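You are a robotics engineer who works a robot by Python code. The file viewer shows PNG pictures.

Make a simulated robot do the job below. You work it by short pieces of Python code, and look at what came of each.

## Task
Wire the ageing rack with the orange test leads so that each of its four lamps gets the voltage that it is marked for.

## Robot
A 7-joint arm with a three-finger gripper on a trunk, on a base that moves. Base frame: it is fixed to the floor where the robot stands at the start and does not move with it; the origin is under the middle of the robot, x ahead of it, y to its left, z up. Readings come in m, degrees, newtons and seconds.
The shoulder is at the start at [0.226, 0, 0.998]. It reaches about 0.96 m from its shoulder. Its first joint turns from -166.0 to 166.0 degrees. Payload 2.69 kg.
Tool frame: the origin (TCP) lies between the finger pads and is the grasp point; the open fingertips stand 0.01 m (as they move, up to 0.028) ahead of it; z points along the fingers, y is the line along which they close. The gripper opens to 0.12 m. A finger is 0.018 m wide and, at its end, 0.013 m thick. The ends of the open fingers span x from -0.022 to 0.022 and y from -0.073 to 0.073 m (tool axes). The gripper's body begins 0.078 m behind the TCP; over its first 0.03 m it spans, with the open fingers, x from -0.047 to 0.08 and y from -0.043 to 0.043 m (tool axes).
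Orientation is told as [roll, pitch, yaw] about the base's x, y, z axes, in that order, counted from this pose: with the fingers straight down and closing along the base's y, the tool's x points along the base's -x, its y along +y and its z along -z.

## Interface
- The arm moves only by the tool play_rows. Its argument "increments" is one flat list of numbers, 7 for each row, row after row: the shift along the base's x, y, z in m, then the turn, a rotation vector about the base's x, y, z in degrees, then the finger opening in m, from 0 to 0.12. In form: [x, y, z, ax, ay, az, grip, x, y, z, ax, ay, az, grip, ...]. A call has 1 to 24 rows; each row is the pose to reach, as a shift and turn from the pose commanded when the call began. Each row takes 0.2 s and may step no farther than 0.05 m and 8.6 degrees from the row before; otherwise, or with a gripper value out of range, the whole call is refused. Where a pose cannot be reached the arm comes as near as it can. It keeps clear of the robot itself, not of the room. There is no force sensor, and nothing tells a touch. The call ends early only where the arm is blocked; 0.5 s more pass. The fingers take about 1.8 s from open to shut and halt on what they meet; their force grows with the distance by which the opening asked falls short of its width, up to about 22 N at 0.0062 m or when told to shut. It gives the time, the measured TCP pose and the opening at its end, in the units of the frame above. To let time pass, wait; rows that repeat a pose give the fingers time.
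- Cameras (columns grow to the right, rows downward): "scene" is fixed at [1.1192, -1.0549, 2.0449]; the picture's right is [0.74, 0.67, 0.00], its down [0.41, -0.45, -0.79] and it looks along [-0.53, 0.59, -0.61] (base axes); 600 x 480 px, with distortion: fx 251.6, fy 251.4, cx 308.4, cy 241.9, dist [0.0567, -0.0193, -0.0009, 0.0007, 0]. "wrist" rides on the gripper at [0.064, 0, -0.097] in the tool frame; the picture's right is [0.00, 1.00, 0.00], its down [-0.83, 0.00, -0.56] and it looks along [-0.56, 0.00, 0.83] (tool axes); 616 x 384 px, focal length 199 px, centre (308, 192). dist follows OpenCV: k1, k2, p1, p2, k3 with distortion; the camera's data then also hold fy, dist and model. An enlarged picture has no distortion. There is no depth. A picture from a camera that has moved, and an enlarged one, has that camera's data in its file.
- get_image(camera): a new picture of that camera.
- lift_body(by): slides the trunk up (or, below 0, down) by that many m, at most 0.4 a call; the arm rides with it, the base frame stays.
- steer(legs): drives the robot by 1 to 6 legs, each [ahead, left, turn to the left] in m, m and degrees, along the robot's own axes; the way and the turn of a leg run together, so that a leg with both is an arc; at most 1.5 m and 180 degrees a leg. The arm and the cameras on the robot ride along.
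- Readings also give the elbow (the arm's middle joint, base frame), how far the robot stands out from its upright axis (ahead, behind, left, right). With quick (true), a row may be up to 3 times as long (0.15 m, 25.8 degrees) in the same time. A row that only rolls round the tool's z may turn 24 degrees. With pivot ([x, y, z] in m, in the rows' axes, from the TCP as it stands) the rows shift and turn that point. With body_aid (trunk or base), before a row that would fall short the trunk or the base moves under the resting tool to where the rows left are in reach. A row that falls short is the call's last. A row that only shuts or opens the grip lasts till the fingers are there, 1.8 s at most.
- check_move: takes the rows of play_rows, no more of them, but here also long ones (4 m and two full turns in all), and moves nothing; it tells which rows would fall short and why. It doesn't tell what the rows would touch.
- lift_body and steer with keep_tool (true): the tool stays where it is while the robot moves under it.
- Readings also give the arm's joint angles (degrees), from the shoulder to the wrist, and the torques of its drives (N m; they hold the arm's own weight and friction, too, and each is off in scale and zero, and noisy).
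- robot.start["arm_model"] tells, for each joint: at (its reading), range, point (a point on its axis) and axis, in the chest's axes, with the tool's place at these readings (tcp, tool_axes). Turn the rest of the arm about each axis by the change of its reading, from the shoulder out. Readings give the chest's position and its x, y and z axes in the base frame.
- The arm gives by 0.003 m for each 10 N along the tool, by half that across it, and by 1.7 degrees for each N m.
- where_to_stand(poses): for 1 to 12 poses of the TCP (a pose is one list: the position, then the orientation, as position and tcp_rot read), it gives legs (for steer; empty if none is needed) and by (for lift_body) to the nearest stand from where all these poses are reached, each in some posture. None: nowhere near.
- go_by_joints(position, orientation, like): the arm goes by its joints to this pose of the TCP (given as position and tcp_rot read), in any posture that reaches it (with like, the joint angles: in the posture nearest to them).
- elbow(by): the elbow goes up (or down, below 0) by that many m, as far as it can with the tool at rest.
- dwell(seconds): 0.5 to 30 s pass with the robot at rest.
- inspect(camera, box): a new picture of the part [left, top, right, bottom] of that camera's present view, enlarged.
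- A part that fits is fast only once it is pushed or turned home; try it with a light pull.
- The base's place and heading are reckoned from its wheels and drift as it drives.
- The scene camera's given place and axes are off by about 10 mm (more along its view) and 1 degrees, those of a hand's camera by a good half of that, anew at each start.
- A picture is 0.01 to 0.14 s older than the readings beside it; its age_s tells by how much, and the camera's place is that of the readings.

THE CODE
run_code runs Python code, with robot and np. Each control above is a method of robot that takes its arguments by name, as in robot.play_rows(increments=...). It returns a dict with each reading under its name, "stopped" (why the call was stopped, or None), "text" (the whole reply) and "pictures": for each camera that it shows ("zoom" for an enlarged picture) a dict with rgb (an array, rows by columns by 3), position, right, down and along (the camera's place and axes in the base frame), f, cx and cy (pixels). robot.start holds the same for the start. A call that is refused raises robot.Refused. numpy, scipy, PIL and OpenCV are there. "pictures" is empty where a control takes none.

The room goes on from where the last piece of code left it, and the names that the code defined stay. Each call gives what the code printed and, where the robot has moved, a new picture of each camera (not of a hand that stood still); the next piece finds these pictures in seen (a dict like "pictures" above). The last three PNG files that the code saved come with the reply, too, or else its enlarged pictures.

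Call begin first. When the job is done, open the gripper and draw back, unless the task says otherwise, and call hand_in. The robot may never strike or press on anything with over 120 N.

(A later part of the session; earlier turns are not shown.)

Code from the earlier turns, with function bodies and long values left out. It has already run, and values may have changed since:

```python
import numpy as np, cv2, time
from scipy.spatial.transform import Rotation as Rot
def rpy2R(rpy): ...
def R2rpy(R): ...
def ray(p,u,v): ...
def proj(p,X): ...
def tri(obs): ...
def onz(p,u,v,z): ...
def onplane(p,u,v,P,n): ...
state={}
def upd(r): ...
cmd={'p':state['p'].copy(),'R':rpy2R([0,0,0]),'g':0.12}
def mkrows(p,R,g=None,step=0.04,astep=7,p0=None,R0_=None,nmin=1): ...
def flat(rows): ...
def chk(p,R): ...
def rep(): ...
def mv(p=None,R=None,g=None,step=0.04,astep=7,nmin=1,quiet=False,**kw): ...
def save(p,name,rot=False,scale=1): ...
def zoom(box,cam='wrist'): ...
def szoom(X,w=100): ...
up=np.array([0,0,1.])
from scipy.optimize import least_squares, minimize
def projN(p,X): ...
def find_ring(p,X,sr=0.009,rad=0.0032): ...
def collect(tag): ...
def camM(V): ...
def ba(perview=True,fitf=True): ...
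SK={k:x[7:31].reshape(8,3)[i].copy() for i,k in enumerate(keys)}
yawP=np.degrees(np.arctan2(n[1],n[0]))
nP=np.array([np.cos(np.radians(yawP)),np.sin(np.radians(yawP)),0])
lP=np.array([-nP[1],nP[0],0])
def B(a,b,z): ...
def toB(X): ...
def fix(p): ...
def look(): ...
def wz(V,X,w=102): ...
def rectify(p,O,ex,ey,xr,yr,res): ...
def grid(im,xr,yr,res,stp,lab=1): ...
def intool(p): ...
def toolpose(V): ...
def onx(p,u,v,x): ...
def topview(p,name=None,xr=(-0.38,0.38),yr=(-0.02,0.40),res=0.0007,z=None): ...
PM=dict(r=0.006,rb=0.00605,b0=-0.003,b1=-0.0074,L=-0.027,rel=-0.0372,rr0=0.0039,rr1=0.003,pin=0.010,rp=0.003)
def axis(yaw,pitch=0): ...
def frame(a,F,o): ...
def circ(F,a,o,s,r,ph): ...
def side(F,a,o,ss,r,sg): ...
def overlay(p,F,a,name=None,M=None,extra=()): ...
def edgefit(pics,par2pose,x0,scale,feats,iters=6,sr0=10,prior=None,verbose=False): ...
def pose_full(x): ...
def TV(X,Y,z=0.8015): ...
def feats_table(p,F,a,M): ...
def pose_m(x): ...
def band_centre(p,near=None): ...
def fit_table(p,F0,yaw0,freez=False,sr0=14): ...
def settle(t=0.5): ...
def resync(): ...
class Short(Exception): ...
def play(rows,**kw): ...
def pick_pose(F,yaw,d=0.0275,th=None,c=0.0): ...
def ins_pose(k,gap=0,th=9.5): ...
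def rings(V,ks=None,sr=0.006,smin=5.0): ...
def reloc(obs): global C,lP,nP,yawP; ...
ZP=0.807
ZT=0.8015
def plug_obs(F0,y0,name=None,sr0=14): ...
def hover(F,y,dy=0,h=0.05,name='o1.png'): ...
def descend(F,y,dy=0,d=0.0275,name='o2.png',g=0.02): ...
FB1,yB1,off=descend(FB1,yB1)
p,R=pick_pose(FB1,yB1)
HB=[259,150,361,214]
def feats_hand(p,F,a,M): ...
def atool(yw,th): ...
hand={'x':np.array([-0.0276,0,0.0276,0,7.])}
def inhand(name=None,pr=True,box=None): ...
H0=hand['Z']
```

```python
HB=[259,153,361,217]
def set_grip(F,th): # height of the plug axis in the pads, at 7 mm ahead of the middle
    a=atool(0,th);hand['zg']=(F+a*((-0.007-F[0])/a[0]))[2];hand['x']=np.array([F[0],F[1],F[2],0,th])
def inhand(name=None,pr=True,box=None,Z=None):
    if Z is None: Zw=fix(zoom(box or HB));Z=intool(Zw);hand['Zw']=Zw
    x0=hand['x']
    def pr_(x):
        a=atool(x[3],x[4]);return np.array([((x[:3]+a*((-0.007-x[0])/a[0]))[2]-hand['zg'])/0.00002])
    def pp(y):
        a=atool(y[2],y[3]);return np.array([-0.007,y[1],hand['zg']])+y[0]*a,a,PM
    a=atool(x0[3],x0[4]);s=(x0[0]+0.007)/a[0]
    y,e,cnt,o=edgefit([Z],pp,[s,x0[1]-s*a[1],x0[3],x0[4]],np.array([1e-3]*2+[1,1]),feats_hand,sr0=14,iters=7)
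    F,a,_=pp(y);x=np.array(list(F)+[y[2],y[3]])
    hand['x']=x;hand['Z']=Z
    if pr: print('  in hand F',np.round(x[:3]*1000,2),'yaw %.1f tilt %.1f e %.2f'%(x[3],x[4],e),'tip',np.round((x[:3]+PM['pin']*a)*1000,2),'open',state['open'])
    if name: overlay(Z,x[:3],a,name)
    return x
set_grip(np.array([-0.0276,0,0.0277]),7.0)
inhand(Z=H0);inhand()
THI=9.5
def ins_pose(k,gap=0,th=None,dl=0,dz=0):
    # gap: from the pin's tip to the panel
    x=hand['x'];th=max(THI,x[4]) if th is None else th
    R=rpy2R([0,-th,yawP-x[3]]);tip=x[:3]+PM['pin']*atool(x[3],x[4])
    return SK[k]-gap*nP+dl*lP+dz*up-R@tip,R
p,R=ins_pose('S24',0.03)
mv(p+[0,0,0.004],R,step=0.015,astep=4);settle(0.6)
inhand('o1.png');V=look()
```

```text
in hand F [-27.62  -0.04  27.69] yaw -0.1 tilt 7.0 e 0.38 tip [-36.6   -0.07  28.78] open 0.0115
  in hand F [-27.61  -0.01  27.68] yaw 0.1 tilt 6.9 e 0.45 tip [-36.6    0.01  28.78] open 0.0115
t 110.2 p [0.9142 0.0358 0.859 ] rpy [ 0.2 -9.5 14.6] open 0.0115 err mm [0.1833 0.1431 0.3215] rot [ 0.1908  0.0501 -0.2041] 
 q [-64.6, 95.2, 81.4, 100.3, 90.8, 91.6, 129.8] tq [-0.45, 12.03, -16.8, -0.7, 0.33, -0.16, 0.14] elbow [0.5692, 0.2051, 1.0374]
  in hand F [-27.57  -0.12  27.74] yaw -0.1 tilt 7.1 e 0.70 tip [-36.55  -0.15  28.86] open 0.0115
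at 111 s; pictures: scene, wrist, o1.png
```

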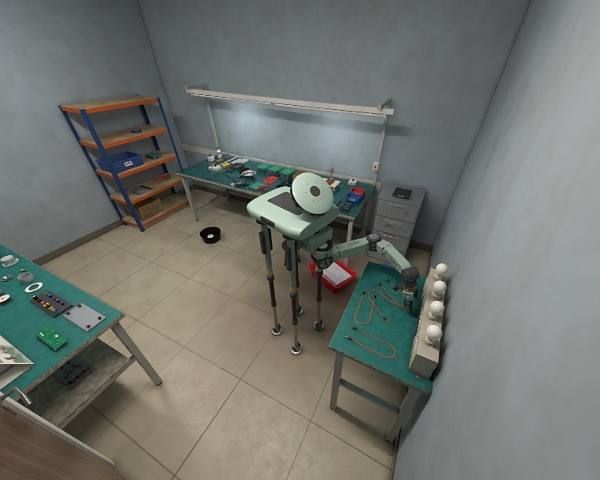

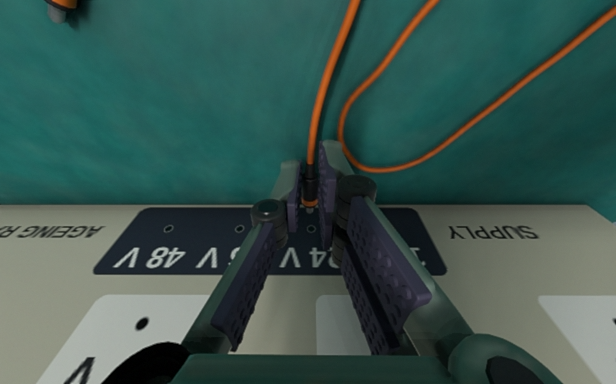

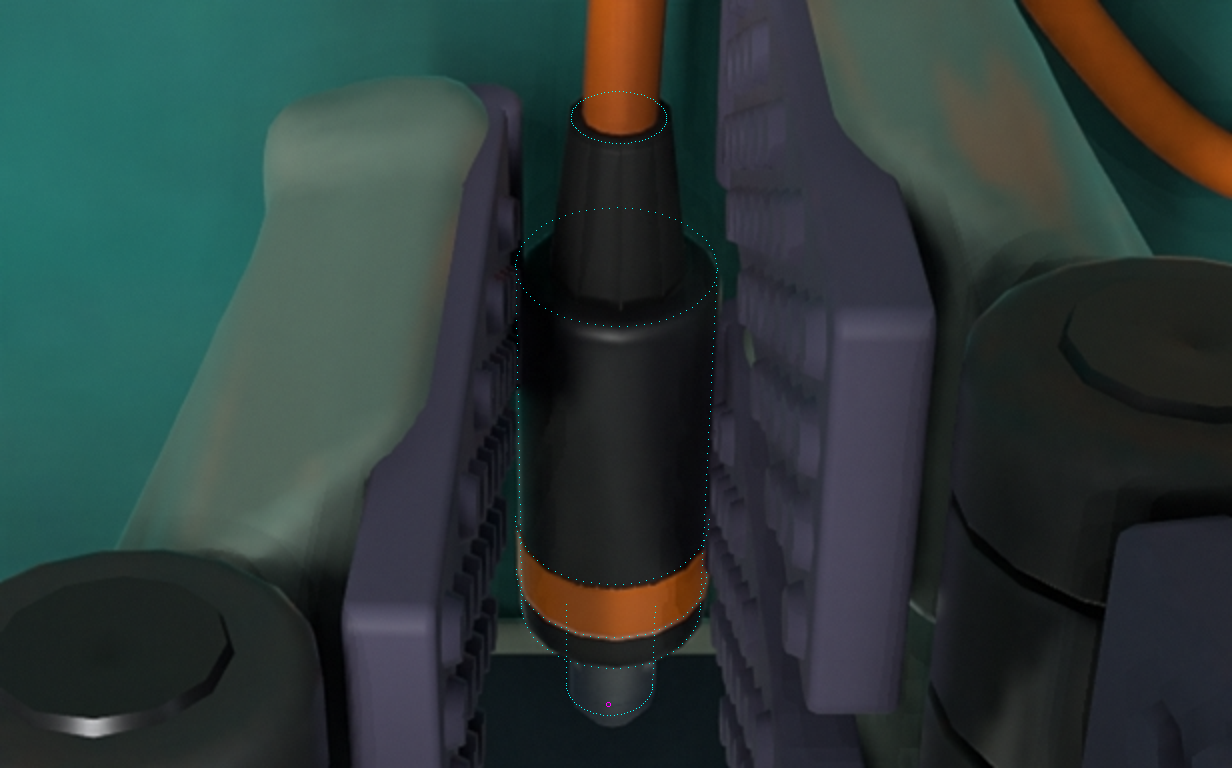

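```python
def panel_cam(ks=None,verbose=True,smin=5.0):
    V=look();ob=rings(V,ks,sr=0.004,smin=smin)
    M0=camM(V);o0=V['position']
    def cam(x):
        q=dict(V);M=Rot.from_rotvec(x[3:],degrees=True).as_matrix()@M0;q['position']=o0+x[:3]*1e-3;q['right'],q['down'],q['along']=M.T;return q
    def res(x):
        q=cam(x);out=[]
        for k,(z,uv,cc) in ob.items():
            d=camM(q).T@(SK[k]-q['position']);out+=list((np.array([z['cx'],z['cy']])+z['f']*d[:2]/d[2]-uv)/0.6)
        return np.array(out+list(x[:3]/1.0)+list(x[3:]/0.15))
    o=least_squares(res,np.zeros(6),loss='soft_l1')
    if verbose: print('  rings',list(ob),'corr',np.round(o.x,2),'res',np.round(o.fun[:-6]*0.6,1))
    return cam(o.x),V
def withcam(Z,q):
    Z=dict(Z)
    for k in('position','right','down','along'): Z[k]=q[k]
    return Z
def status(k,name='o1.png',ks=None,fit=True,verbose=True):
    q,V=panel_cam(ks,verbose)
    if fit: inhand()
    x=hand['x'];tp,tR=toolpose(q);a=tR@atool(x[3],x[4]);F=tp+tR@x[:3];tip=F+PM['pin']*a
    d=tip-SK[k];e=np.array([d@nP,d@lP,d[2]])
    print('%s: tip in/left/up mm'%k,np.round(e*1000,2),'plug yaw %.1f pitch %.1f'%(np.degrees(np.arcsin(a@lP)),np.degrees(np.arcsin(a[2]))),'tool pitch %.1f'%R2rpy(tR)[1],'| cmd-tool',np.round(np.array([nP,lP,up])@(cmd['p']-tp)*1000,1),'tq',state['r']['joint torques'])
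    if name:
        Z=withcam(zoom([259,165,361,229]),q);th=np.linspace(0,2*np.pi,60)
        overlay(Z,F,a,name,extra=[(SK[k]+0.0031*(np.cos(th)[:,None]*lP+np.sin(th)[:,None]*up),(255,255,0))])
    return e
def servo(k,gap,ks=None,n=3,tol=0.0004,name='o1.png',dz=0.0):
    e=status(k,None,ks)
    for i in range(n):
        d=(-gap-e[0])*nP-e[1]*lP+(dz-e[2])*up
        if i>0 and abs(e[1])<tol and abs(e[2]-dz)<tol and abs(gap+e[0])<0.001: break
        mv(cmd['p']+d,step=0.008,quiet=True);settle(0.5)
        e=status(k,name,ks)
    return e
e=servo('S24',0.012)
```

```text
rings ['S24', 'S36', 'S48', 'L48'] corr [-0.34 -0.56  0.19 -0.03  0.03 -0.04] res [-0.  -0.  -0.1  0.   0.  -0.1  0.   0.1]
  in hand F [-27.58  -0.13  27.72] yaw -0.2 tilt 7.1 e 0.73 tip [-36.56  -0.15  28.84] open 0.0115
S24: tip in/left/up mm [-28.99  -1.62   5.15] plug yaw -0.6 pitch 2.5 tool pitch -9.5 | cmd-tool [-1.   1.3 -1.2] tq [0.04, 11.78, -16.8, -0.73, 0.2, -0.1, 0.13]
  rings ['S24', 'S36', 'S48', 'L48'] corr [ 0.91  1.09  1.49  0.    0.01 -0.04] res [ 0.   0.1 -0.1  0.1 -0.1 -0.2  0.1  0.1]
  in hand F [-27.63  -0.01  27.52] yaw 0.1 tilt 6.5 e 0.49 tip [-36.62   0.01  28.54] open 0.0115
S24: tip in/left/up mm [-12.46   0.58  -1.03] plug yaw -0.3 pitch 3.1 tool pitch -9.5 | cmd-tool [-0.5  0.9  0.1] tq [-0.07, 12.34, -16.75, -0.46, 0.27, -0.08, 0.09]
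  rings ['S24', 'S36', 'S48', 'L48'] corr [ 0.54 -0.06  0.79  0.01 -0.01 -0.07] res [ 0.   0.1 -0.1  0.  -0.1 -0.1  0.1  0. ]
  in hand F [-27.65  -0.15  27.71] yaw -0.1 tilt 7.0 e 0.51 tip [-36.63  -0.17  28.82] open 0.0115
S24: tip in/left/up mm [-11.86  -0.49   0.7 ] plug yaw -0.5 pitch 2.5 tool pitch -9.5 | cmd-tool [-0.6  1.2 -0.8] tq [-0.31, 11.47, -17.03, -0.5, 0.26, -0.11, 0.11]
  rings ['S24', 'S36', 'S48', 'L48'] corr [ 0.84 -1.16  1.93 -0.   -0.01 -0.03] res [-0.1  0.  -0.2  0.1  0.2 -0.3  0.   0.2]
  in hand F [-27.63  -0.16  27.63] yaw -0.3 tilt 6.8 e 0.63 tip [-36.62  -0.21  28.7 ] open 0.0115
S24: tip in/left/up mm [-11.42   0.85  -0.38] plug yaw -0.8 pitch 2.8 tool pitch -9.6 | cmd-tool [-1.2  0.3 -0.3] tq [-0.03, 12.24, -16.94, -0.48, 0.24, -0.13, 0.09]
at 114 s; pictures: scene, wrist, o1.png
```

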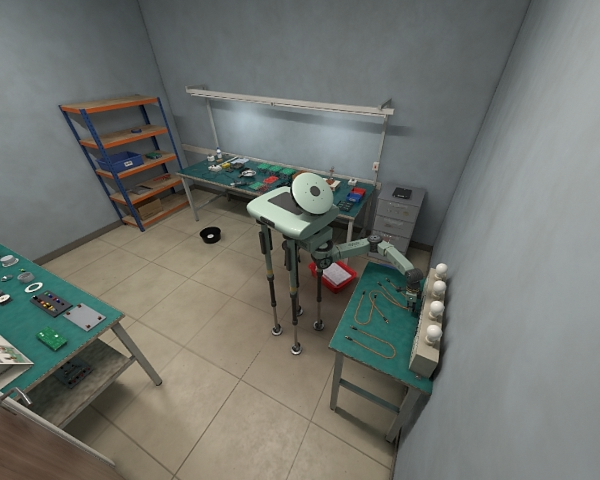

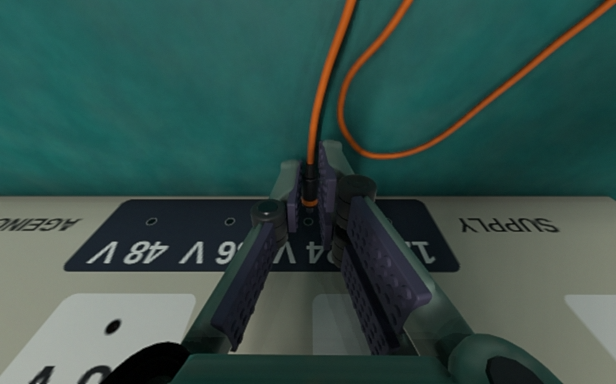

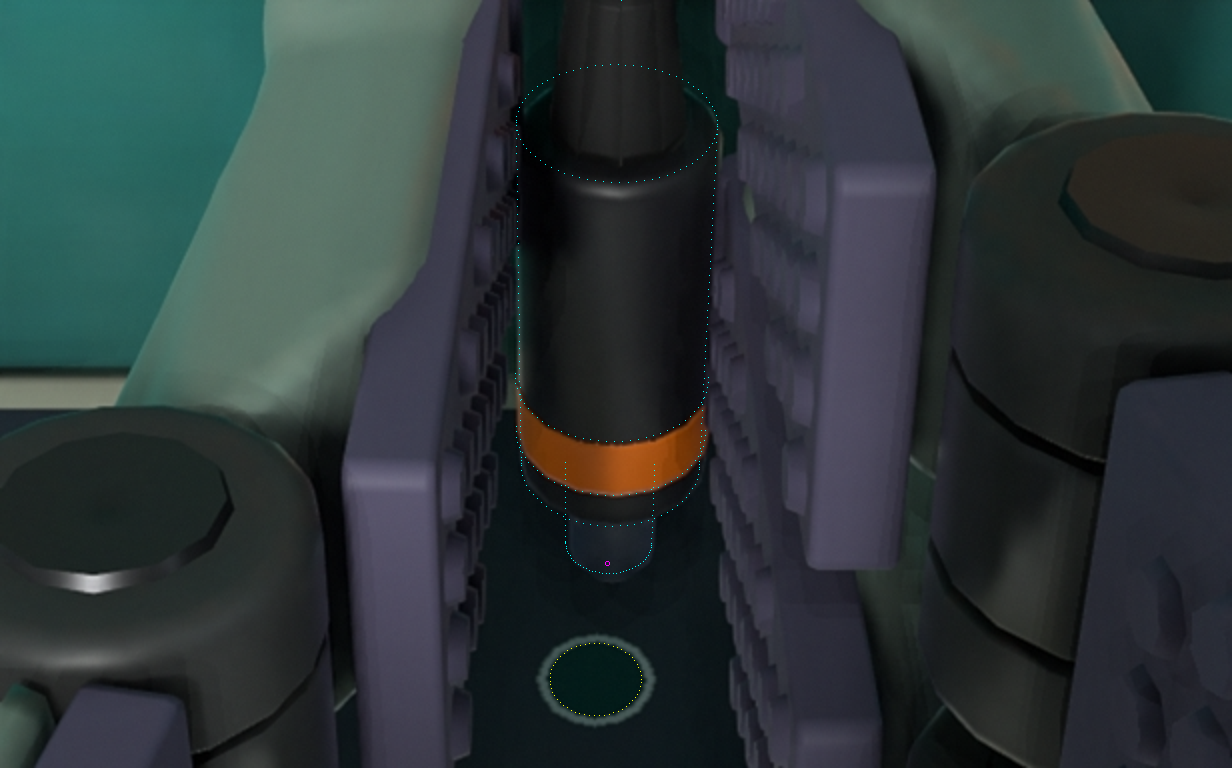

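```python
hand['x']=np.array([-0.02761,-0.00005,0.02769,0,7.0])
def creep(k,gaps,ks=None,gain=0.5,dz=0.0,fit=False,e=None,name='o1.png',step=0.003):
    if e is None: e=status(k,None,ks,fit=fit,verbose=False)
    for gap in gaps:
        d=(-gap-e[0])*nP+gain*(-e[1]*lP+(dz-e[2])*up)
        mv(cmd['p']+d,step=step,quiet=True);settle(0.5)
        e=status(k,name,ks,fit=fit,verbose=False)
    return e
e=creep('S24',[0.008,0.005,0.003,0.002])
SZ=szoom(SK['S24']+[0,0,0.06],60);save(SZ,'s.png',scale=1.5)
```

```text
S24: tip in/left/up mm [-11.42   1.    -0.48] plug yaw -0.5 pitch 2.6 tool pitch -9.6 | cmd-tool [-1.2  0.3 -0.3] tq [-0.03, 12.24, -16.94, -0.48, 0.24, -0.13, 0.09]
S24: tip in/left/up mm [-8.72  0.18 -1.5 ] plug yaw -0.4 pitch 2.5 tool pitch -9.5 | cmd-tool [-0.5  0.6  0.9] tq [-0.02, 12.42, -17.03, -0.31, 0.22, -0.14, 0.11]
S24: tip in/left/up mm [-4.78 -0.24 -0.31] plug yaw -0.4 pitch 2.5 tool pitch -9.5 | cmd-tool [-0.7  1.   0.5] tq [-0.14, 12.03, -16.98, -0.26, 0.21, -0.11, 0.1]
S24: tip in/left/up mm [-2.31 -0.08  0.63] plug yaw -0.4 pitch 2.5 tool pitch -9.5 | cmd-tool [-1.4  1.  -0.3] tq [0.04, 12.12, -16.72, -0.1, 0.26, -0.15, 0.07]
S24: tip in/left/up mm [-2.5  -0.23 -0.45] plug yaw -0.4 pitch 2.5 tool pitch -9.5 | cmd-tool [-1.   1.2  0.4] tq [-0.06, 12.37, -16.83, -0.44, 0.25, -0.15, 0.07]
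at 118 s; pictures: scene, wrist, o1.png, s.png
```

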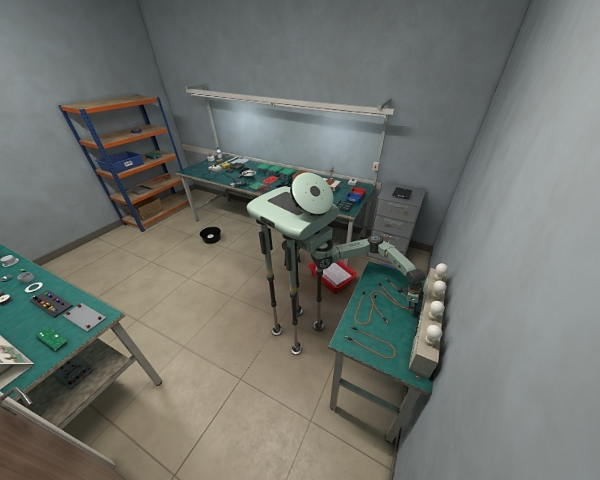

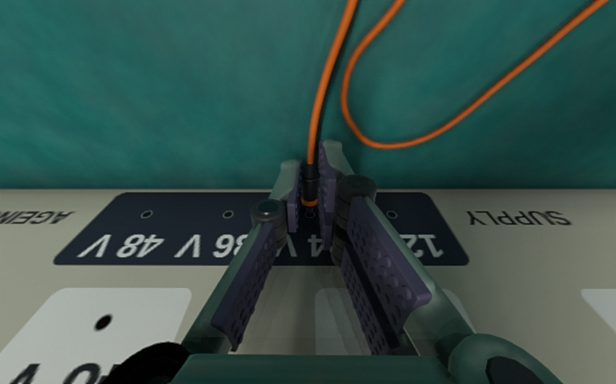

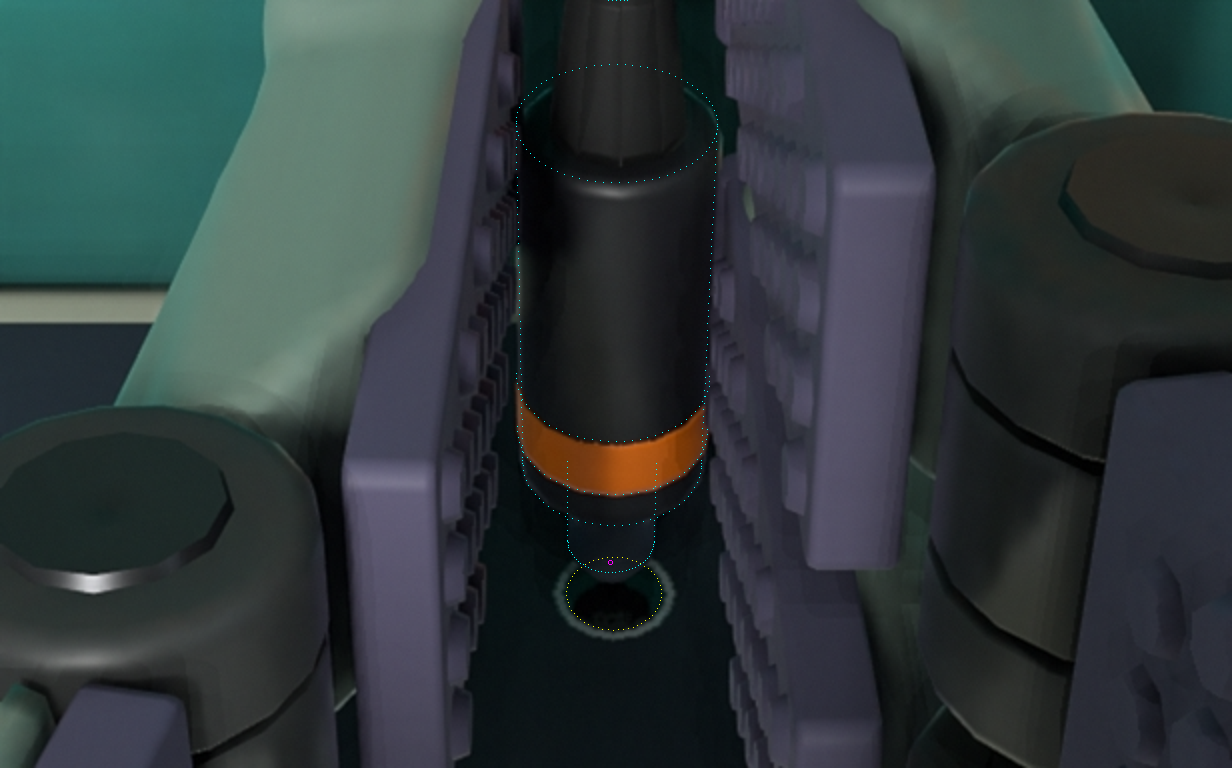

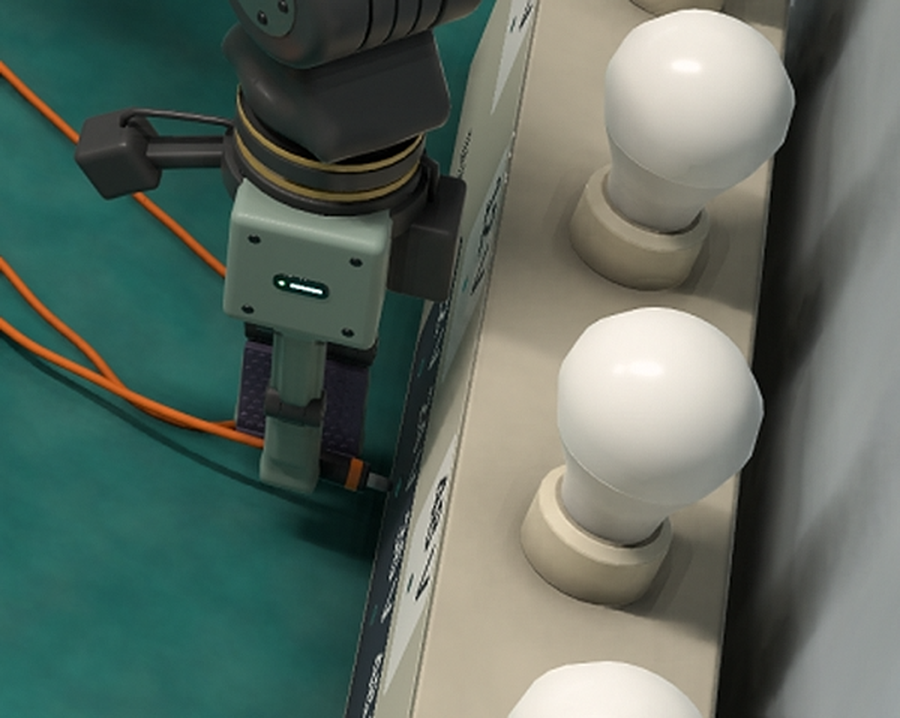

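```python
def push(k,steps,ks=None,name='o1.png',lag_max=0.0045):
    q,V=panel_cam(ks,False);tp,_=toolpose(q);lag0=(cmd['p']-tp)@nP
    for s in steps:
        mv(cmd['p']+s*nP,step=0.001,quiet=True);settle(0.5)
        e=status(k,name,ks,fit=True,verbose=False)
        q,V=panel_cam(ks,False);tp,_=toolpose(q);lag=(cmd['p']-tp)@nP-lag0
        if lag>lag_max: print('lag',lag);break
    return e
mv(cmd['p']+0.0002*up,quiet=True)
e=push('S24',[0.002,0.002,0.002],ks=['S36','S48','S12','L48'])
```

```text
in hand F [-27.64  -0.22  27.66] yaw -0.2 tilt 6.9 e 0.41 tip [-36.63  -0.25  28.74] open 0.0115
S24: tip in/left/up mm [-1.11 -0.65  1.68] plug yaw -0.6 pitch 2.6 tool pitch -9.5 | cmd-tool [-0.3  1.4 -1.4] tq [-0.32, 12.6, -16.8, -0.32, 0.24, -0.14, 0.1]
  in hand F [-27.52  -0.02  28.46] yaw 0.3 tilt 9.1 e 0.43 tip [-36.46   0.02  29.89] open 0.0115
S24: tip in/left/up mm [ 0.49 -0.29  0.46] plug yaw -0.0 pitch 0.3 tool pitch -9.4 | cmd-tool [ 0.1  1.4 -1.4] tq [1.12, 12.31, -17.64, -0.29, 0.28, -0.7, 0.17]
  in hand F [-27.53  -0.04  28.47] yaw 0.2 tilt 9.1 e 0.48 tip [-36.47  -0.    29.9 ] open 0.0115
S24: tip in/left/up mm [ 1.55 -0.32  0.36] plug yaw -0.0 pitch 0.4 tool pitch -9.5 | cmd-tool [ 1.1  1.4 -1.3] tq [1.32, 11.92, -16.91, -0.63, 0.33, -0.96, 0.18]
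at 122 s; pictures: scene, wrist, o1.png
```

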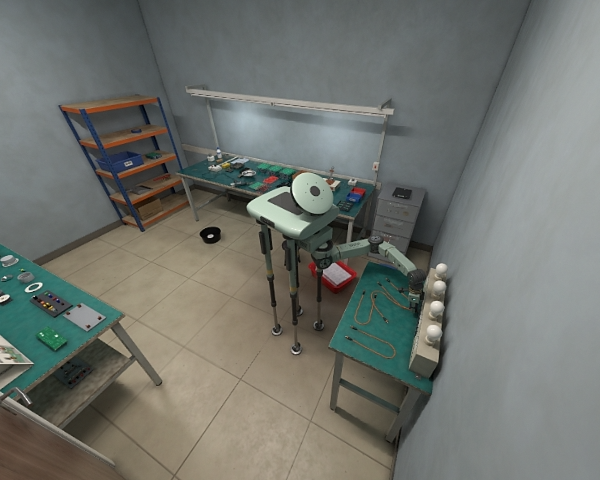

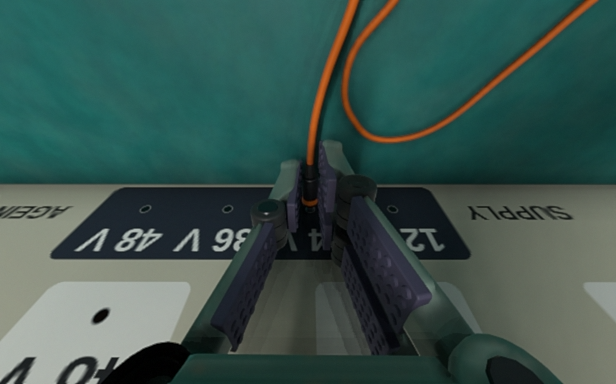

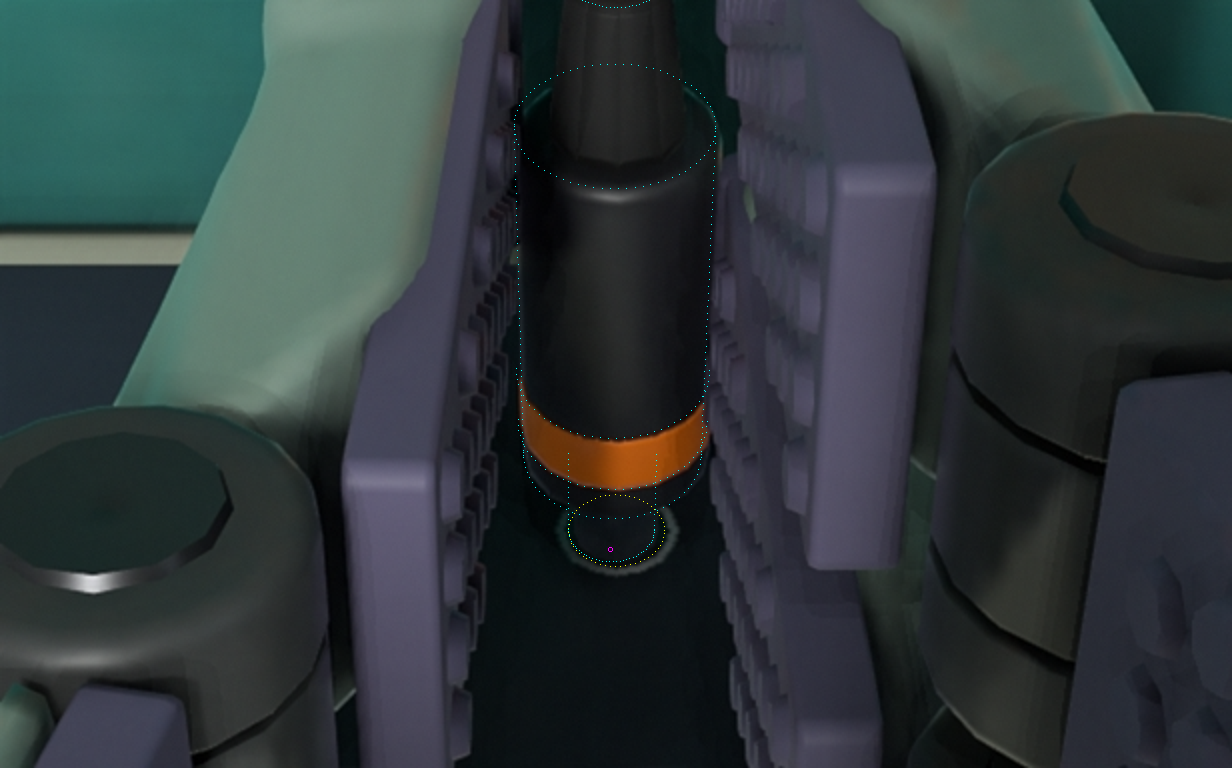

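```python
e=push('S24',[0.002,0.002,0.002,0.002],ks=['S36','S48','S12','L48'])
```

```text
in hand F [-27.55  -0.05  28.36] yaw 0.2 tilt 8.8 e 0.43 tip [-36.49  -0.02  29.75] open 0.0115
S24: tip in/left/up mm [ 2.67 -0.29  0.45] plug yaw -0.1 pitch 0.6 tool pitch -9.4 | cmd-tool [ 1.9  1.3 -1.3] tq [1.32, 12.42, -16.9, -0.9, 0.59, -1.08, 0.14]
  in hand F [-27.56  -0.16  28.2 ] yaw -0.0 tilt 8.4 e 0.46 tip [-36.51  -0.16  29.53] open 0.0115
S24: tip in/left/up mm [ 3.84 -0.28  0.43] plug yaw -0.4 pitch 0.8 tool pitch -9.2 | cmd-tool [ 2.6  1.1 -1.2] tq [0.43, 12.61, -17.33, -1.98, 1.19, -1.47, 0.13]
  in hand F [-27.56  -0.26  27.9 ] yaw -0.3 tilt 7.6 e 0.40 tip [-36.53  -0.3   29.09] open 0.0115
S24: tip in/left/up mm [ 6.27 -0.35  0.51] plug yaw -0.6 pitch 1.5 tool pitch -9.0 | cmd-tool [ 2.1  1.1 -0.9] tq [0.32, 13.28, -18.24, -2.0, 1.19, -1.56, 0.14]
  in hand F [-27.55  -0.25  27.87] yaw -0.3 tilt 7.5 e 0.43 tip [-36.52  -0.3   29.05] open 0.0115
S24: tip in/left/up mm [ 7.68 -0.34  0.57] plug yaw -0.6 pitch 1.6 tool pitch -9.1 | cmd-tool [ 2.7  1.1 -1. ] tq [1.16, 13.32, -18.49, -2.18, 1.18, -1.82, 0.12]
at 127 s; pictures: scene, wrist, o1.png
```

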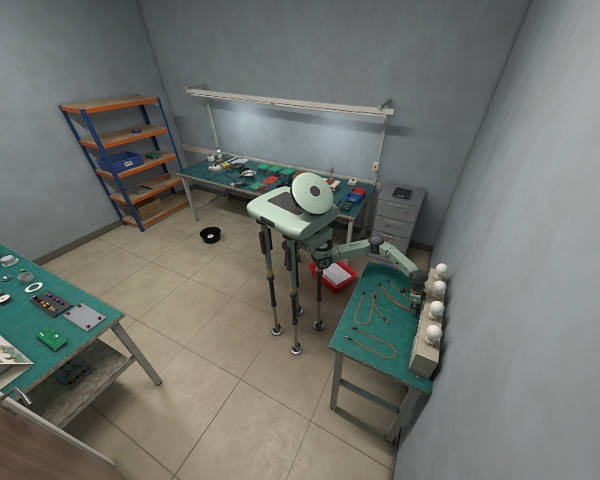

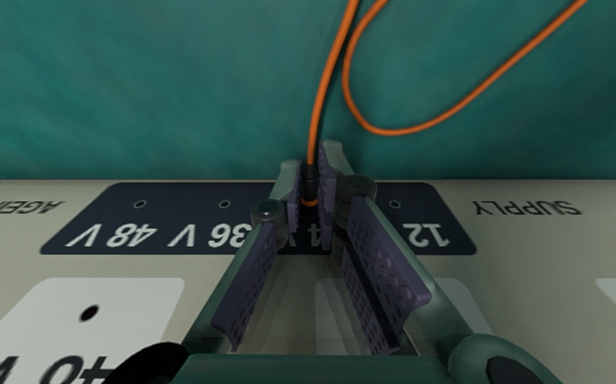

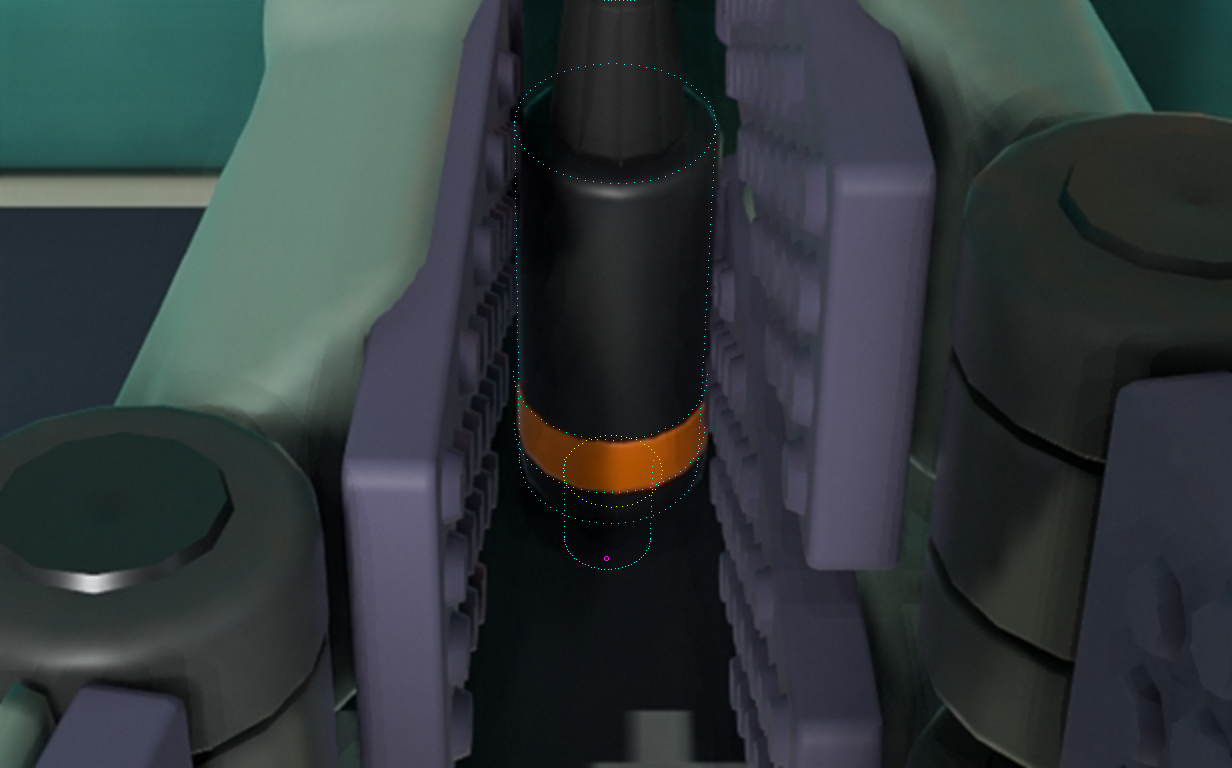

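```python
e=push('S24',[0.0015,0.0015,0.0015],ks=['S36','S48','S12','L48'],lag_max=0.003)
SZ=szoom(SK['S24']+[0,0,0.06],60);save(SZ,'s.png',scale=1.5)
```

```text
in hand F [-27.55  -0.26  27.78] yaw -0.3 tilt 7.3 e 0.45 tip [-36.53  -0.31  28.93] open 0.0115
S24: tip in/left/up mm [ 8.88 -0.36  0.62] plug yaw -0.7 pitch 1.7 tool pitch -8.9 | cmd-tool [ 2.9  1.1 -1. ] tq [0.5, 13.25, -17.86, -3.24, 1.67, -2.18, 0.13]
  in hand F [-27.52  -0.34  27.8 ] yaw -0.6 tilt 7.3 e 0.44 tip [-36.5   -0.43  28.95] open 0.0115
S24: tip in/left/up mm [ 8.93 -0.33  0.6 ] plug yaw -0.6 pitch 1.5 tool pitch -8.8 | cmd-tool [ 4.3  1.1 -1.1] tq [0.4, 13.24, -18.17, -3.84, 2.12, -2.67, 0.12]
  in hand F [-26.95  -0.35  27.66] yaw -0.6 tilt 7.1 e 0.55 tip [-35.93  -0.44  28.78] open 0.0115
S24: tip in/left/up mm [ 9.01 -0.29  0.56] plug yaw -0.6 pitch 1.5 tool pitch -8.6 | cmd-tool [ 5.   1.  -1.1] tq [0.08, 13.66, -18.61, -4.78, 2.41, -3.15, 0.15]
at 131 s; pictures: scene, wrist, o1.png, s.png
```

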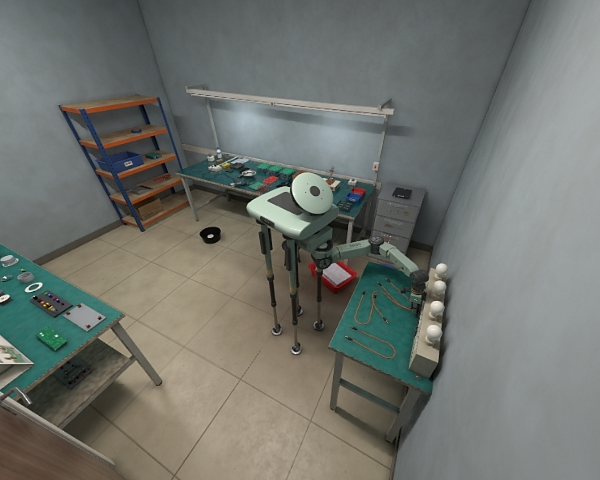

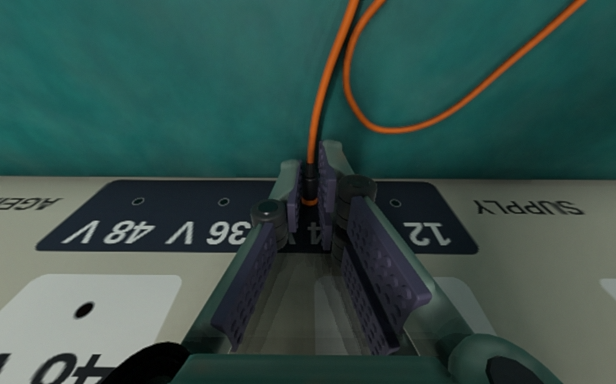

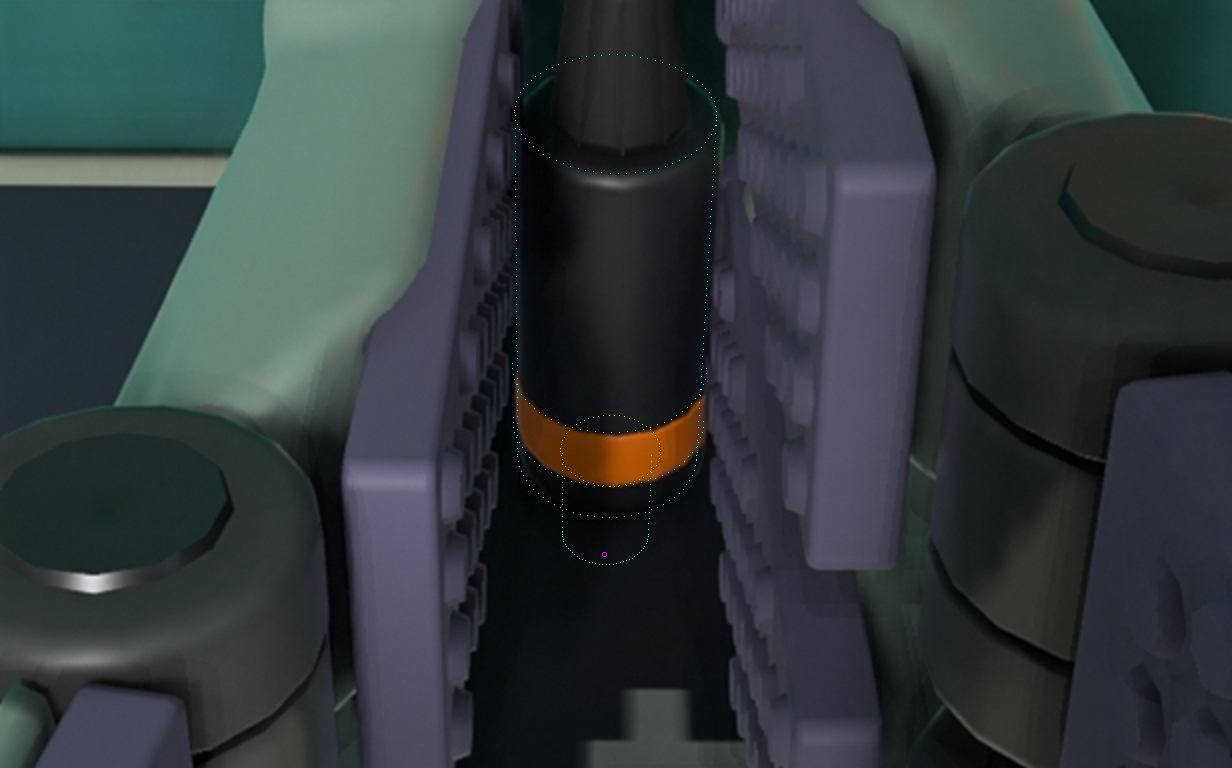

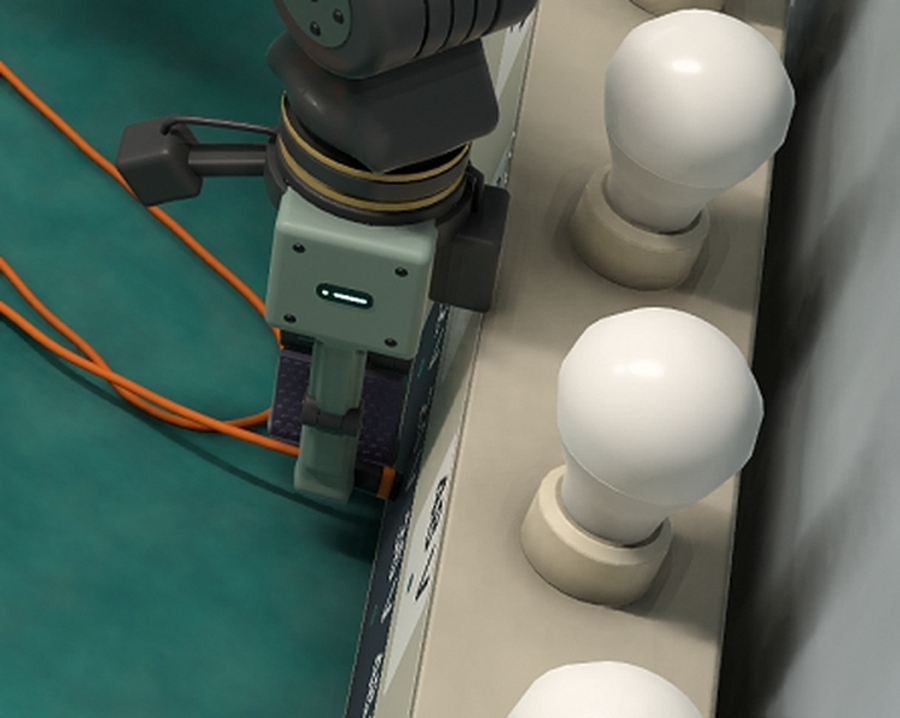

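```python
def relax(k,ks=None,pull=0.0012):
    q,V=panel_cam(ks,False);tp,_=toolpose(q);lag=(cmd['p']-tp)@nP+0.0008
    mv(cmd['p']-lag*nP,step=0.002,quiet=True);settle(0.5);e=status(k,None,ks,verbose=False)
    if pull:
        mv(cmd['p']-pull*nP,step=0.001,quiet=True);settle(0.5);e=status(k,None,ks,verbose=False)
        mv(cmd['p']+(pull+0.0008)*nP,step=0.001,quiet=True);settle(0.5);e=status(k,None,ks,verbose=False)
    return e
e=relax('S24',['S36','S48','S12','L48'])
```

```text
in hand F [-26.96  -0.38  27.83] yaw -0.5 tilt 7.6 e 0.58 tip [-35.93  -0.46  29.03] open 0.0115
S24: tip in/left/up mm [ 8.99 -0.24  0.5 ] plug yaw -0.7 pitch 1.9 tool pitch -9.5 | cmd-tool [-0.4  0.8 -0.6] tq [-1.85, 12.9, -16.2, -0.64, 0.4, 0.51, 0.04]
  in hand F [-26.95  -0.39  27.85] yaw -0.6 tilt 7.7 e 0.53 tip [-35.92  -0.49  29.06] open 0.0115
S24: tip in/left/up mm [ 8.93 -0.23  0.53] plug yaw -0.7 pitch 2.0 tool pitch -9.6 | cmd-tool [-1.5  0.8 -0.6] tq [-1.21, 12.75, -16.67, 0.11, -0.01, 0.79, 0.08]
  in hand F [-26.94  -0.39  27.81] yaw -0.7 tilt 7.5 e 0.59 tip [-35.91  -0.5   29.  ] open 0.0115
S24: tip in/left/up mm [ 8.89 -0.26  0.61] plug yaw -0.7 pitch 2.0 tool pitch -9.5 | cmd-tool [ 0.5  0.9 -0.7] tq [-0.61, 12.72, -16.3, -0.45, 0.32, 0.07, 0.11]
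at 134 s; pictures: scene, wrist, 622_zoom.png, 623_zoom.png, 624_zoom.png
```

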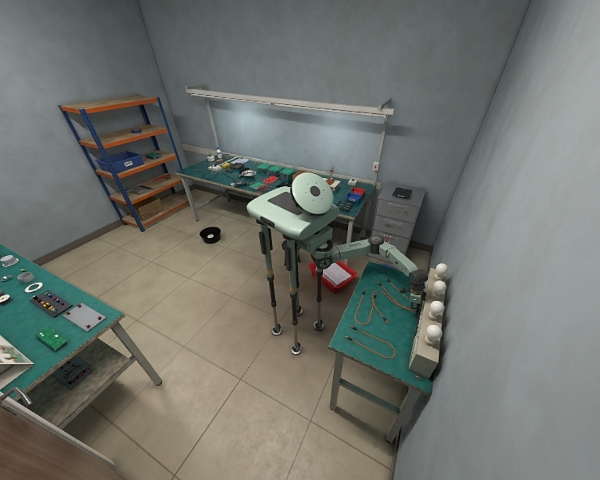

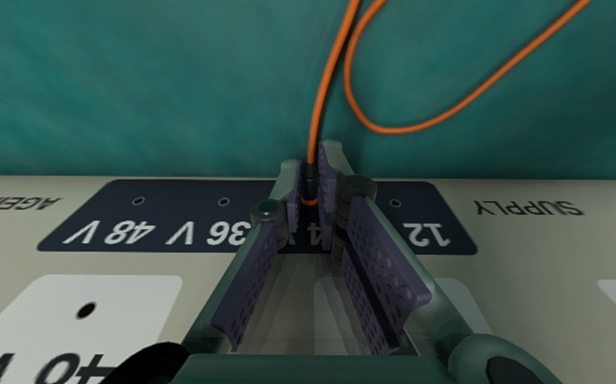

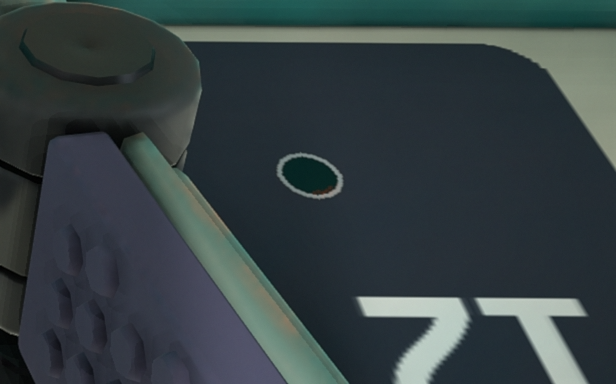

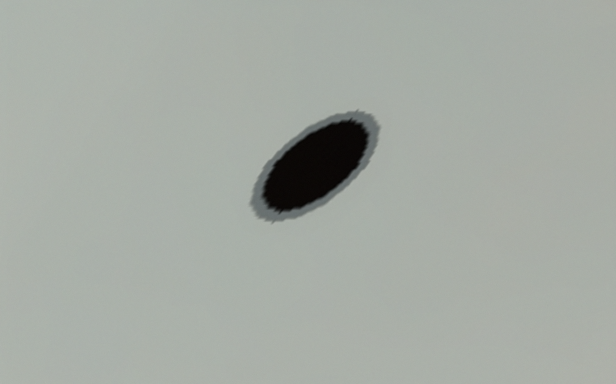

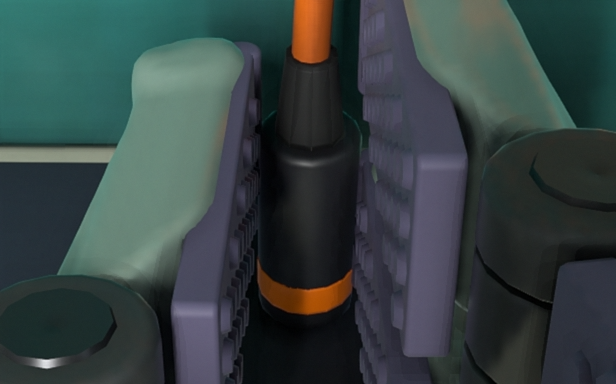

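```python
def release():
    mv(g=0.026,quiet=True);settle(0.5)
    mv(cmd['p']-0.012*nP+0.012*up,step=0.005,quiet=True)
    mv(cmd['p']-0.04*nP+0.04*up,step=0.015,quiet=True)
def survey(name='top.png'):
    ims=[];mv(B(-0.22,toB(cmd['p'])[1]*0.5,max(1.0,cmd['p'][2])),quiet=True)
    mv(B(-0.215,0.0,1.07),rpy2R([0,22,yawP]),g=0.12,quiet=True);settle(0.6);V=look()
    # enlarged halves give the same coverage; fingers hide the sides, so add two side views
    xr=(-0.38,0.38);yr=(-0.02,0.40);res=0.0007;out=[]
    for b in (0.17,-0.17):
        mv(B(-0.215,b,1.07),quiet=True);settle(0.6);Vs=look();out.append(rectify(fix(zoom([158,50,458,330])),B(0,0,ZT+0.004),-lP,-nP,xr,yr,res))
    mv(B(-0.215,0,1.07),quiet=True);settle(0.6)
    mid=rectify(fix(zoom([158,50,458,330])),B(0,0,ZT+0.004),-lP,-nP,xr,yr,res)
    W_=mid.shape[1];i0=int((0.38-0.11)/res);i1=int((0.38+0.11)/res)
    im=np.hstack([out[0][:,:i0],mid[:,i0:i1],out[1][:,i1:]])
    grid(im,xr,yr,res,0.05).save(name)
release();survey();rep()
```

```text
STOPPED None
t: 141.9
position: [0.7722, -0.0031, 1.0683]
tcp_rot: [-0.5, 21.7, 14.9]
opening: 0.1198
joint angles: [-67.2, 123.8, 79.2, 88.4, 39.5, 115.1, 132.9]
joint torques: [0.69, 9.84, -13.05, -5.16, -0.19, 0.61, 0.02]
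elbow: [0.5292, 0.1558, 1.2072]
out of reach, approached as far as the arm can: row 2 (row 2: joint 2, 6 at its end (1 is at the shoulder); short by 0.036 m and 0.0 degrees)
joints allow a turn about the tool's z of: [40.0, -300.0]
trunk travel left (down, up): [-0.578, 0.035]
robot x, y, heading: [0.161, -0.1017, 0.5]
stands out: [0.757, 0.306, 0.336, 0.306]
chest position: [0.2856, -0.1034, 1.0013]
chest axes: [[1.0, 0.0066, 0.0001], [-0.0066, 1.0, -0.0002], [-0.0001, 0.0002, 1.0]]
Traceback (most recent call last):
  File "code39", line 18, in <module>
    release();survey();rep()
              ~~~~~~^^
  File "code39", line 12, in survey
    mv(B(-0.215,b,1.07),quiet=True);settle(0.6);Vs=look();out.append(rectify(fix(zoom([158,50,458,330])),B(0,0,ZT+0.004),-lP,-nP,xr,yr,res))
    ~~^^^^^^^^^^^^^^^^^^^^^^^^^^^^^
  File "code4", line 24, in mv
    out=play(mkrows(p,R,g,step,astep,nmin=nmin),**kw)
  File "code24", line 17, in play
    print('STOPPED',out['stopped']); print(out['text']); resync(); raise Short()
                                                                   ^^^^^^^^^^^^^
Short
at 142 s; pictures: scene, wrist
```

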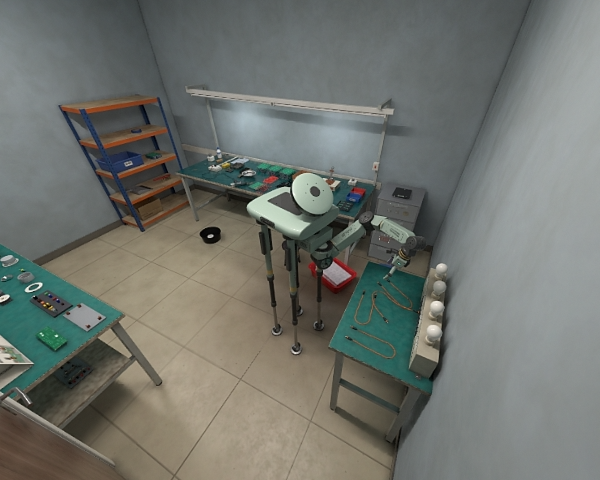

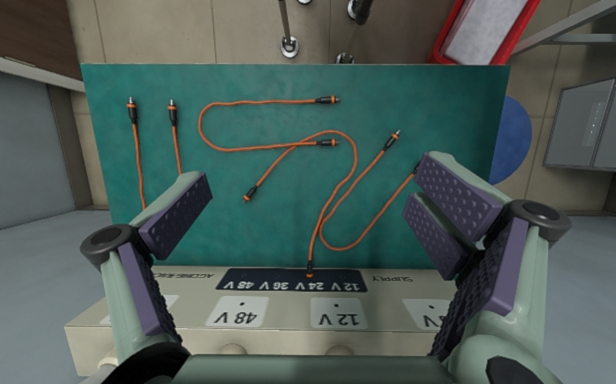

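```python
def survey(name='top.png'):
    b0=toB(cmd['p'])
    mv(B(min(b0[0],-0.15),b0[1],max(0.99,b0[2])),quiet=True)
    xr=(-0.38,0.38);yr=(-0.02,0.40);res=0.0007;out={}
    order=(0.19,0,-0.19) if b0[1]>0 else (-0.19,0,0.19)
    for b in order:
        mv(B(-0.24,b,1.01),rpy2R([0,6,yawP]),g=0.12,quiet=True);settle(0.6)
        out[b]=rectify(fix(zoom([108,10,508,300])),B(0,0,ZT+0.004),-lP,-nP,xr,yr,res)
    i0=int((0.38-0.10)/res);i1=int((0.38+0.11)/res)
    im=np.hstack([out[0.19][:,:i0],out[0][:,i0:i1],out[-0.19][:,i1:]])
    grid(im,xr,yr,res,0.05).save(name)
mv(B(-0.22,0.03,1.02),rpy2R([0,6,yawP]))
survey();rep()
```

```text
t 142.9 p [ 0.7724 -0.0029  1.0214] rpy [ 0.4  6.3 15. ] open 0.1198 err mm [1.9302 2.0199 1.4   ] rot [ 0.3066  0.3926 -0.014 ] 
 q [-74.2, 116.2, 70.0, 104.9, 54.2, 104.5, 126.0] tq [-0.74, 8.81, -14.19, -4.83, 0.02, 0.21, 0.09] elbow [0.5052, 0.1961, 1.1689]
t 149.2 p [ 0.8075 -0.2199  1.0138] rpy [ 0.1  6.1 14.8] open 0.1198 err mm [-0.4819  2.7188  3.8   ] rot [ 0.0704  0.1222 -0.1817] 
 q [-41.2, 114.7, 73.3, 98.8, 56.5, 102.5, 100.2] tq [-0.35, 9.24, -14.77, -4.17, -0.08, 0.15, 0.11] elbow [0.6527, 0.0871, 1.1607]
at 149 s; pictures: scene, wrist, top.png
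```

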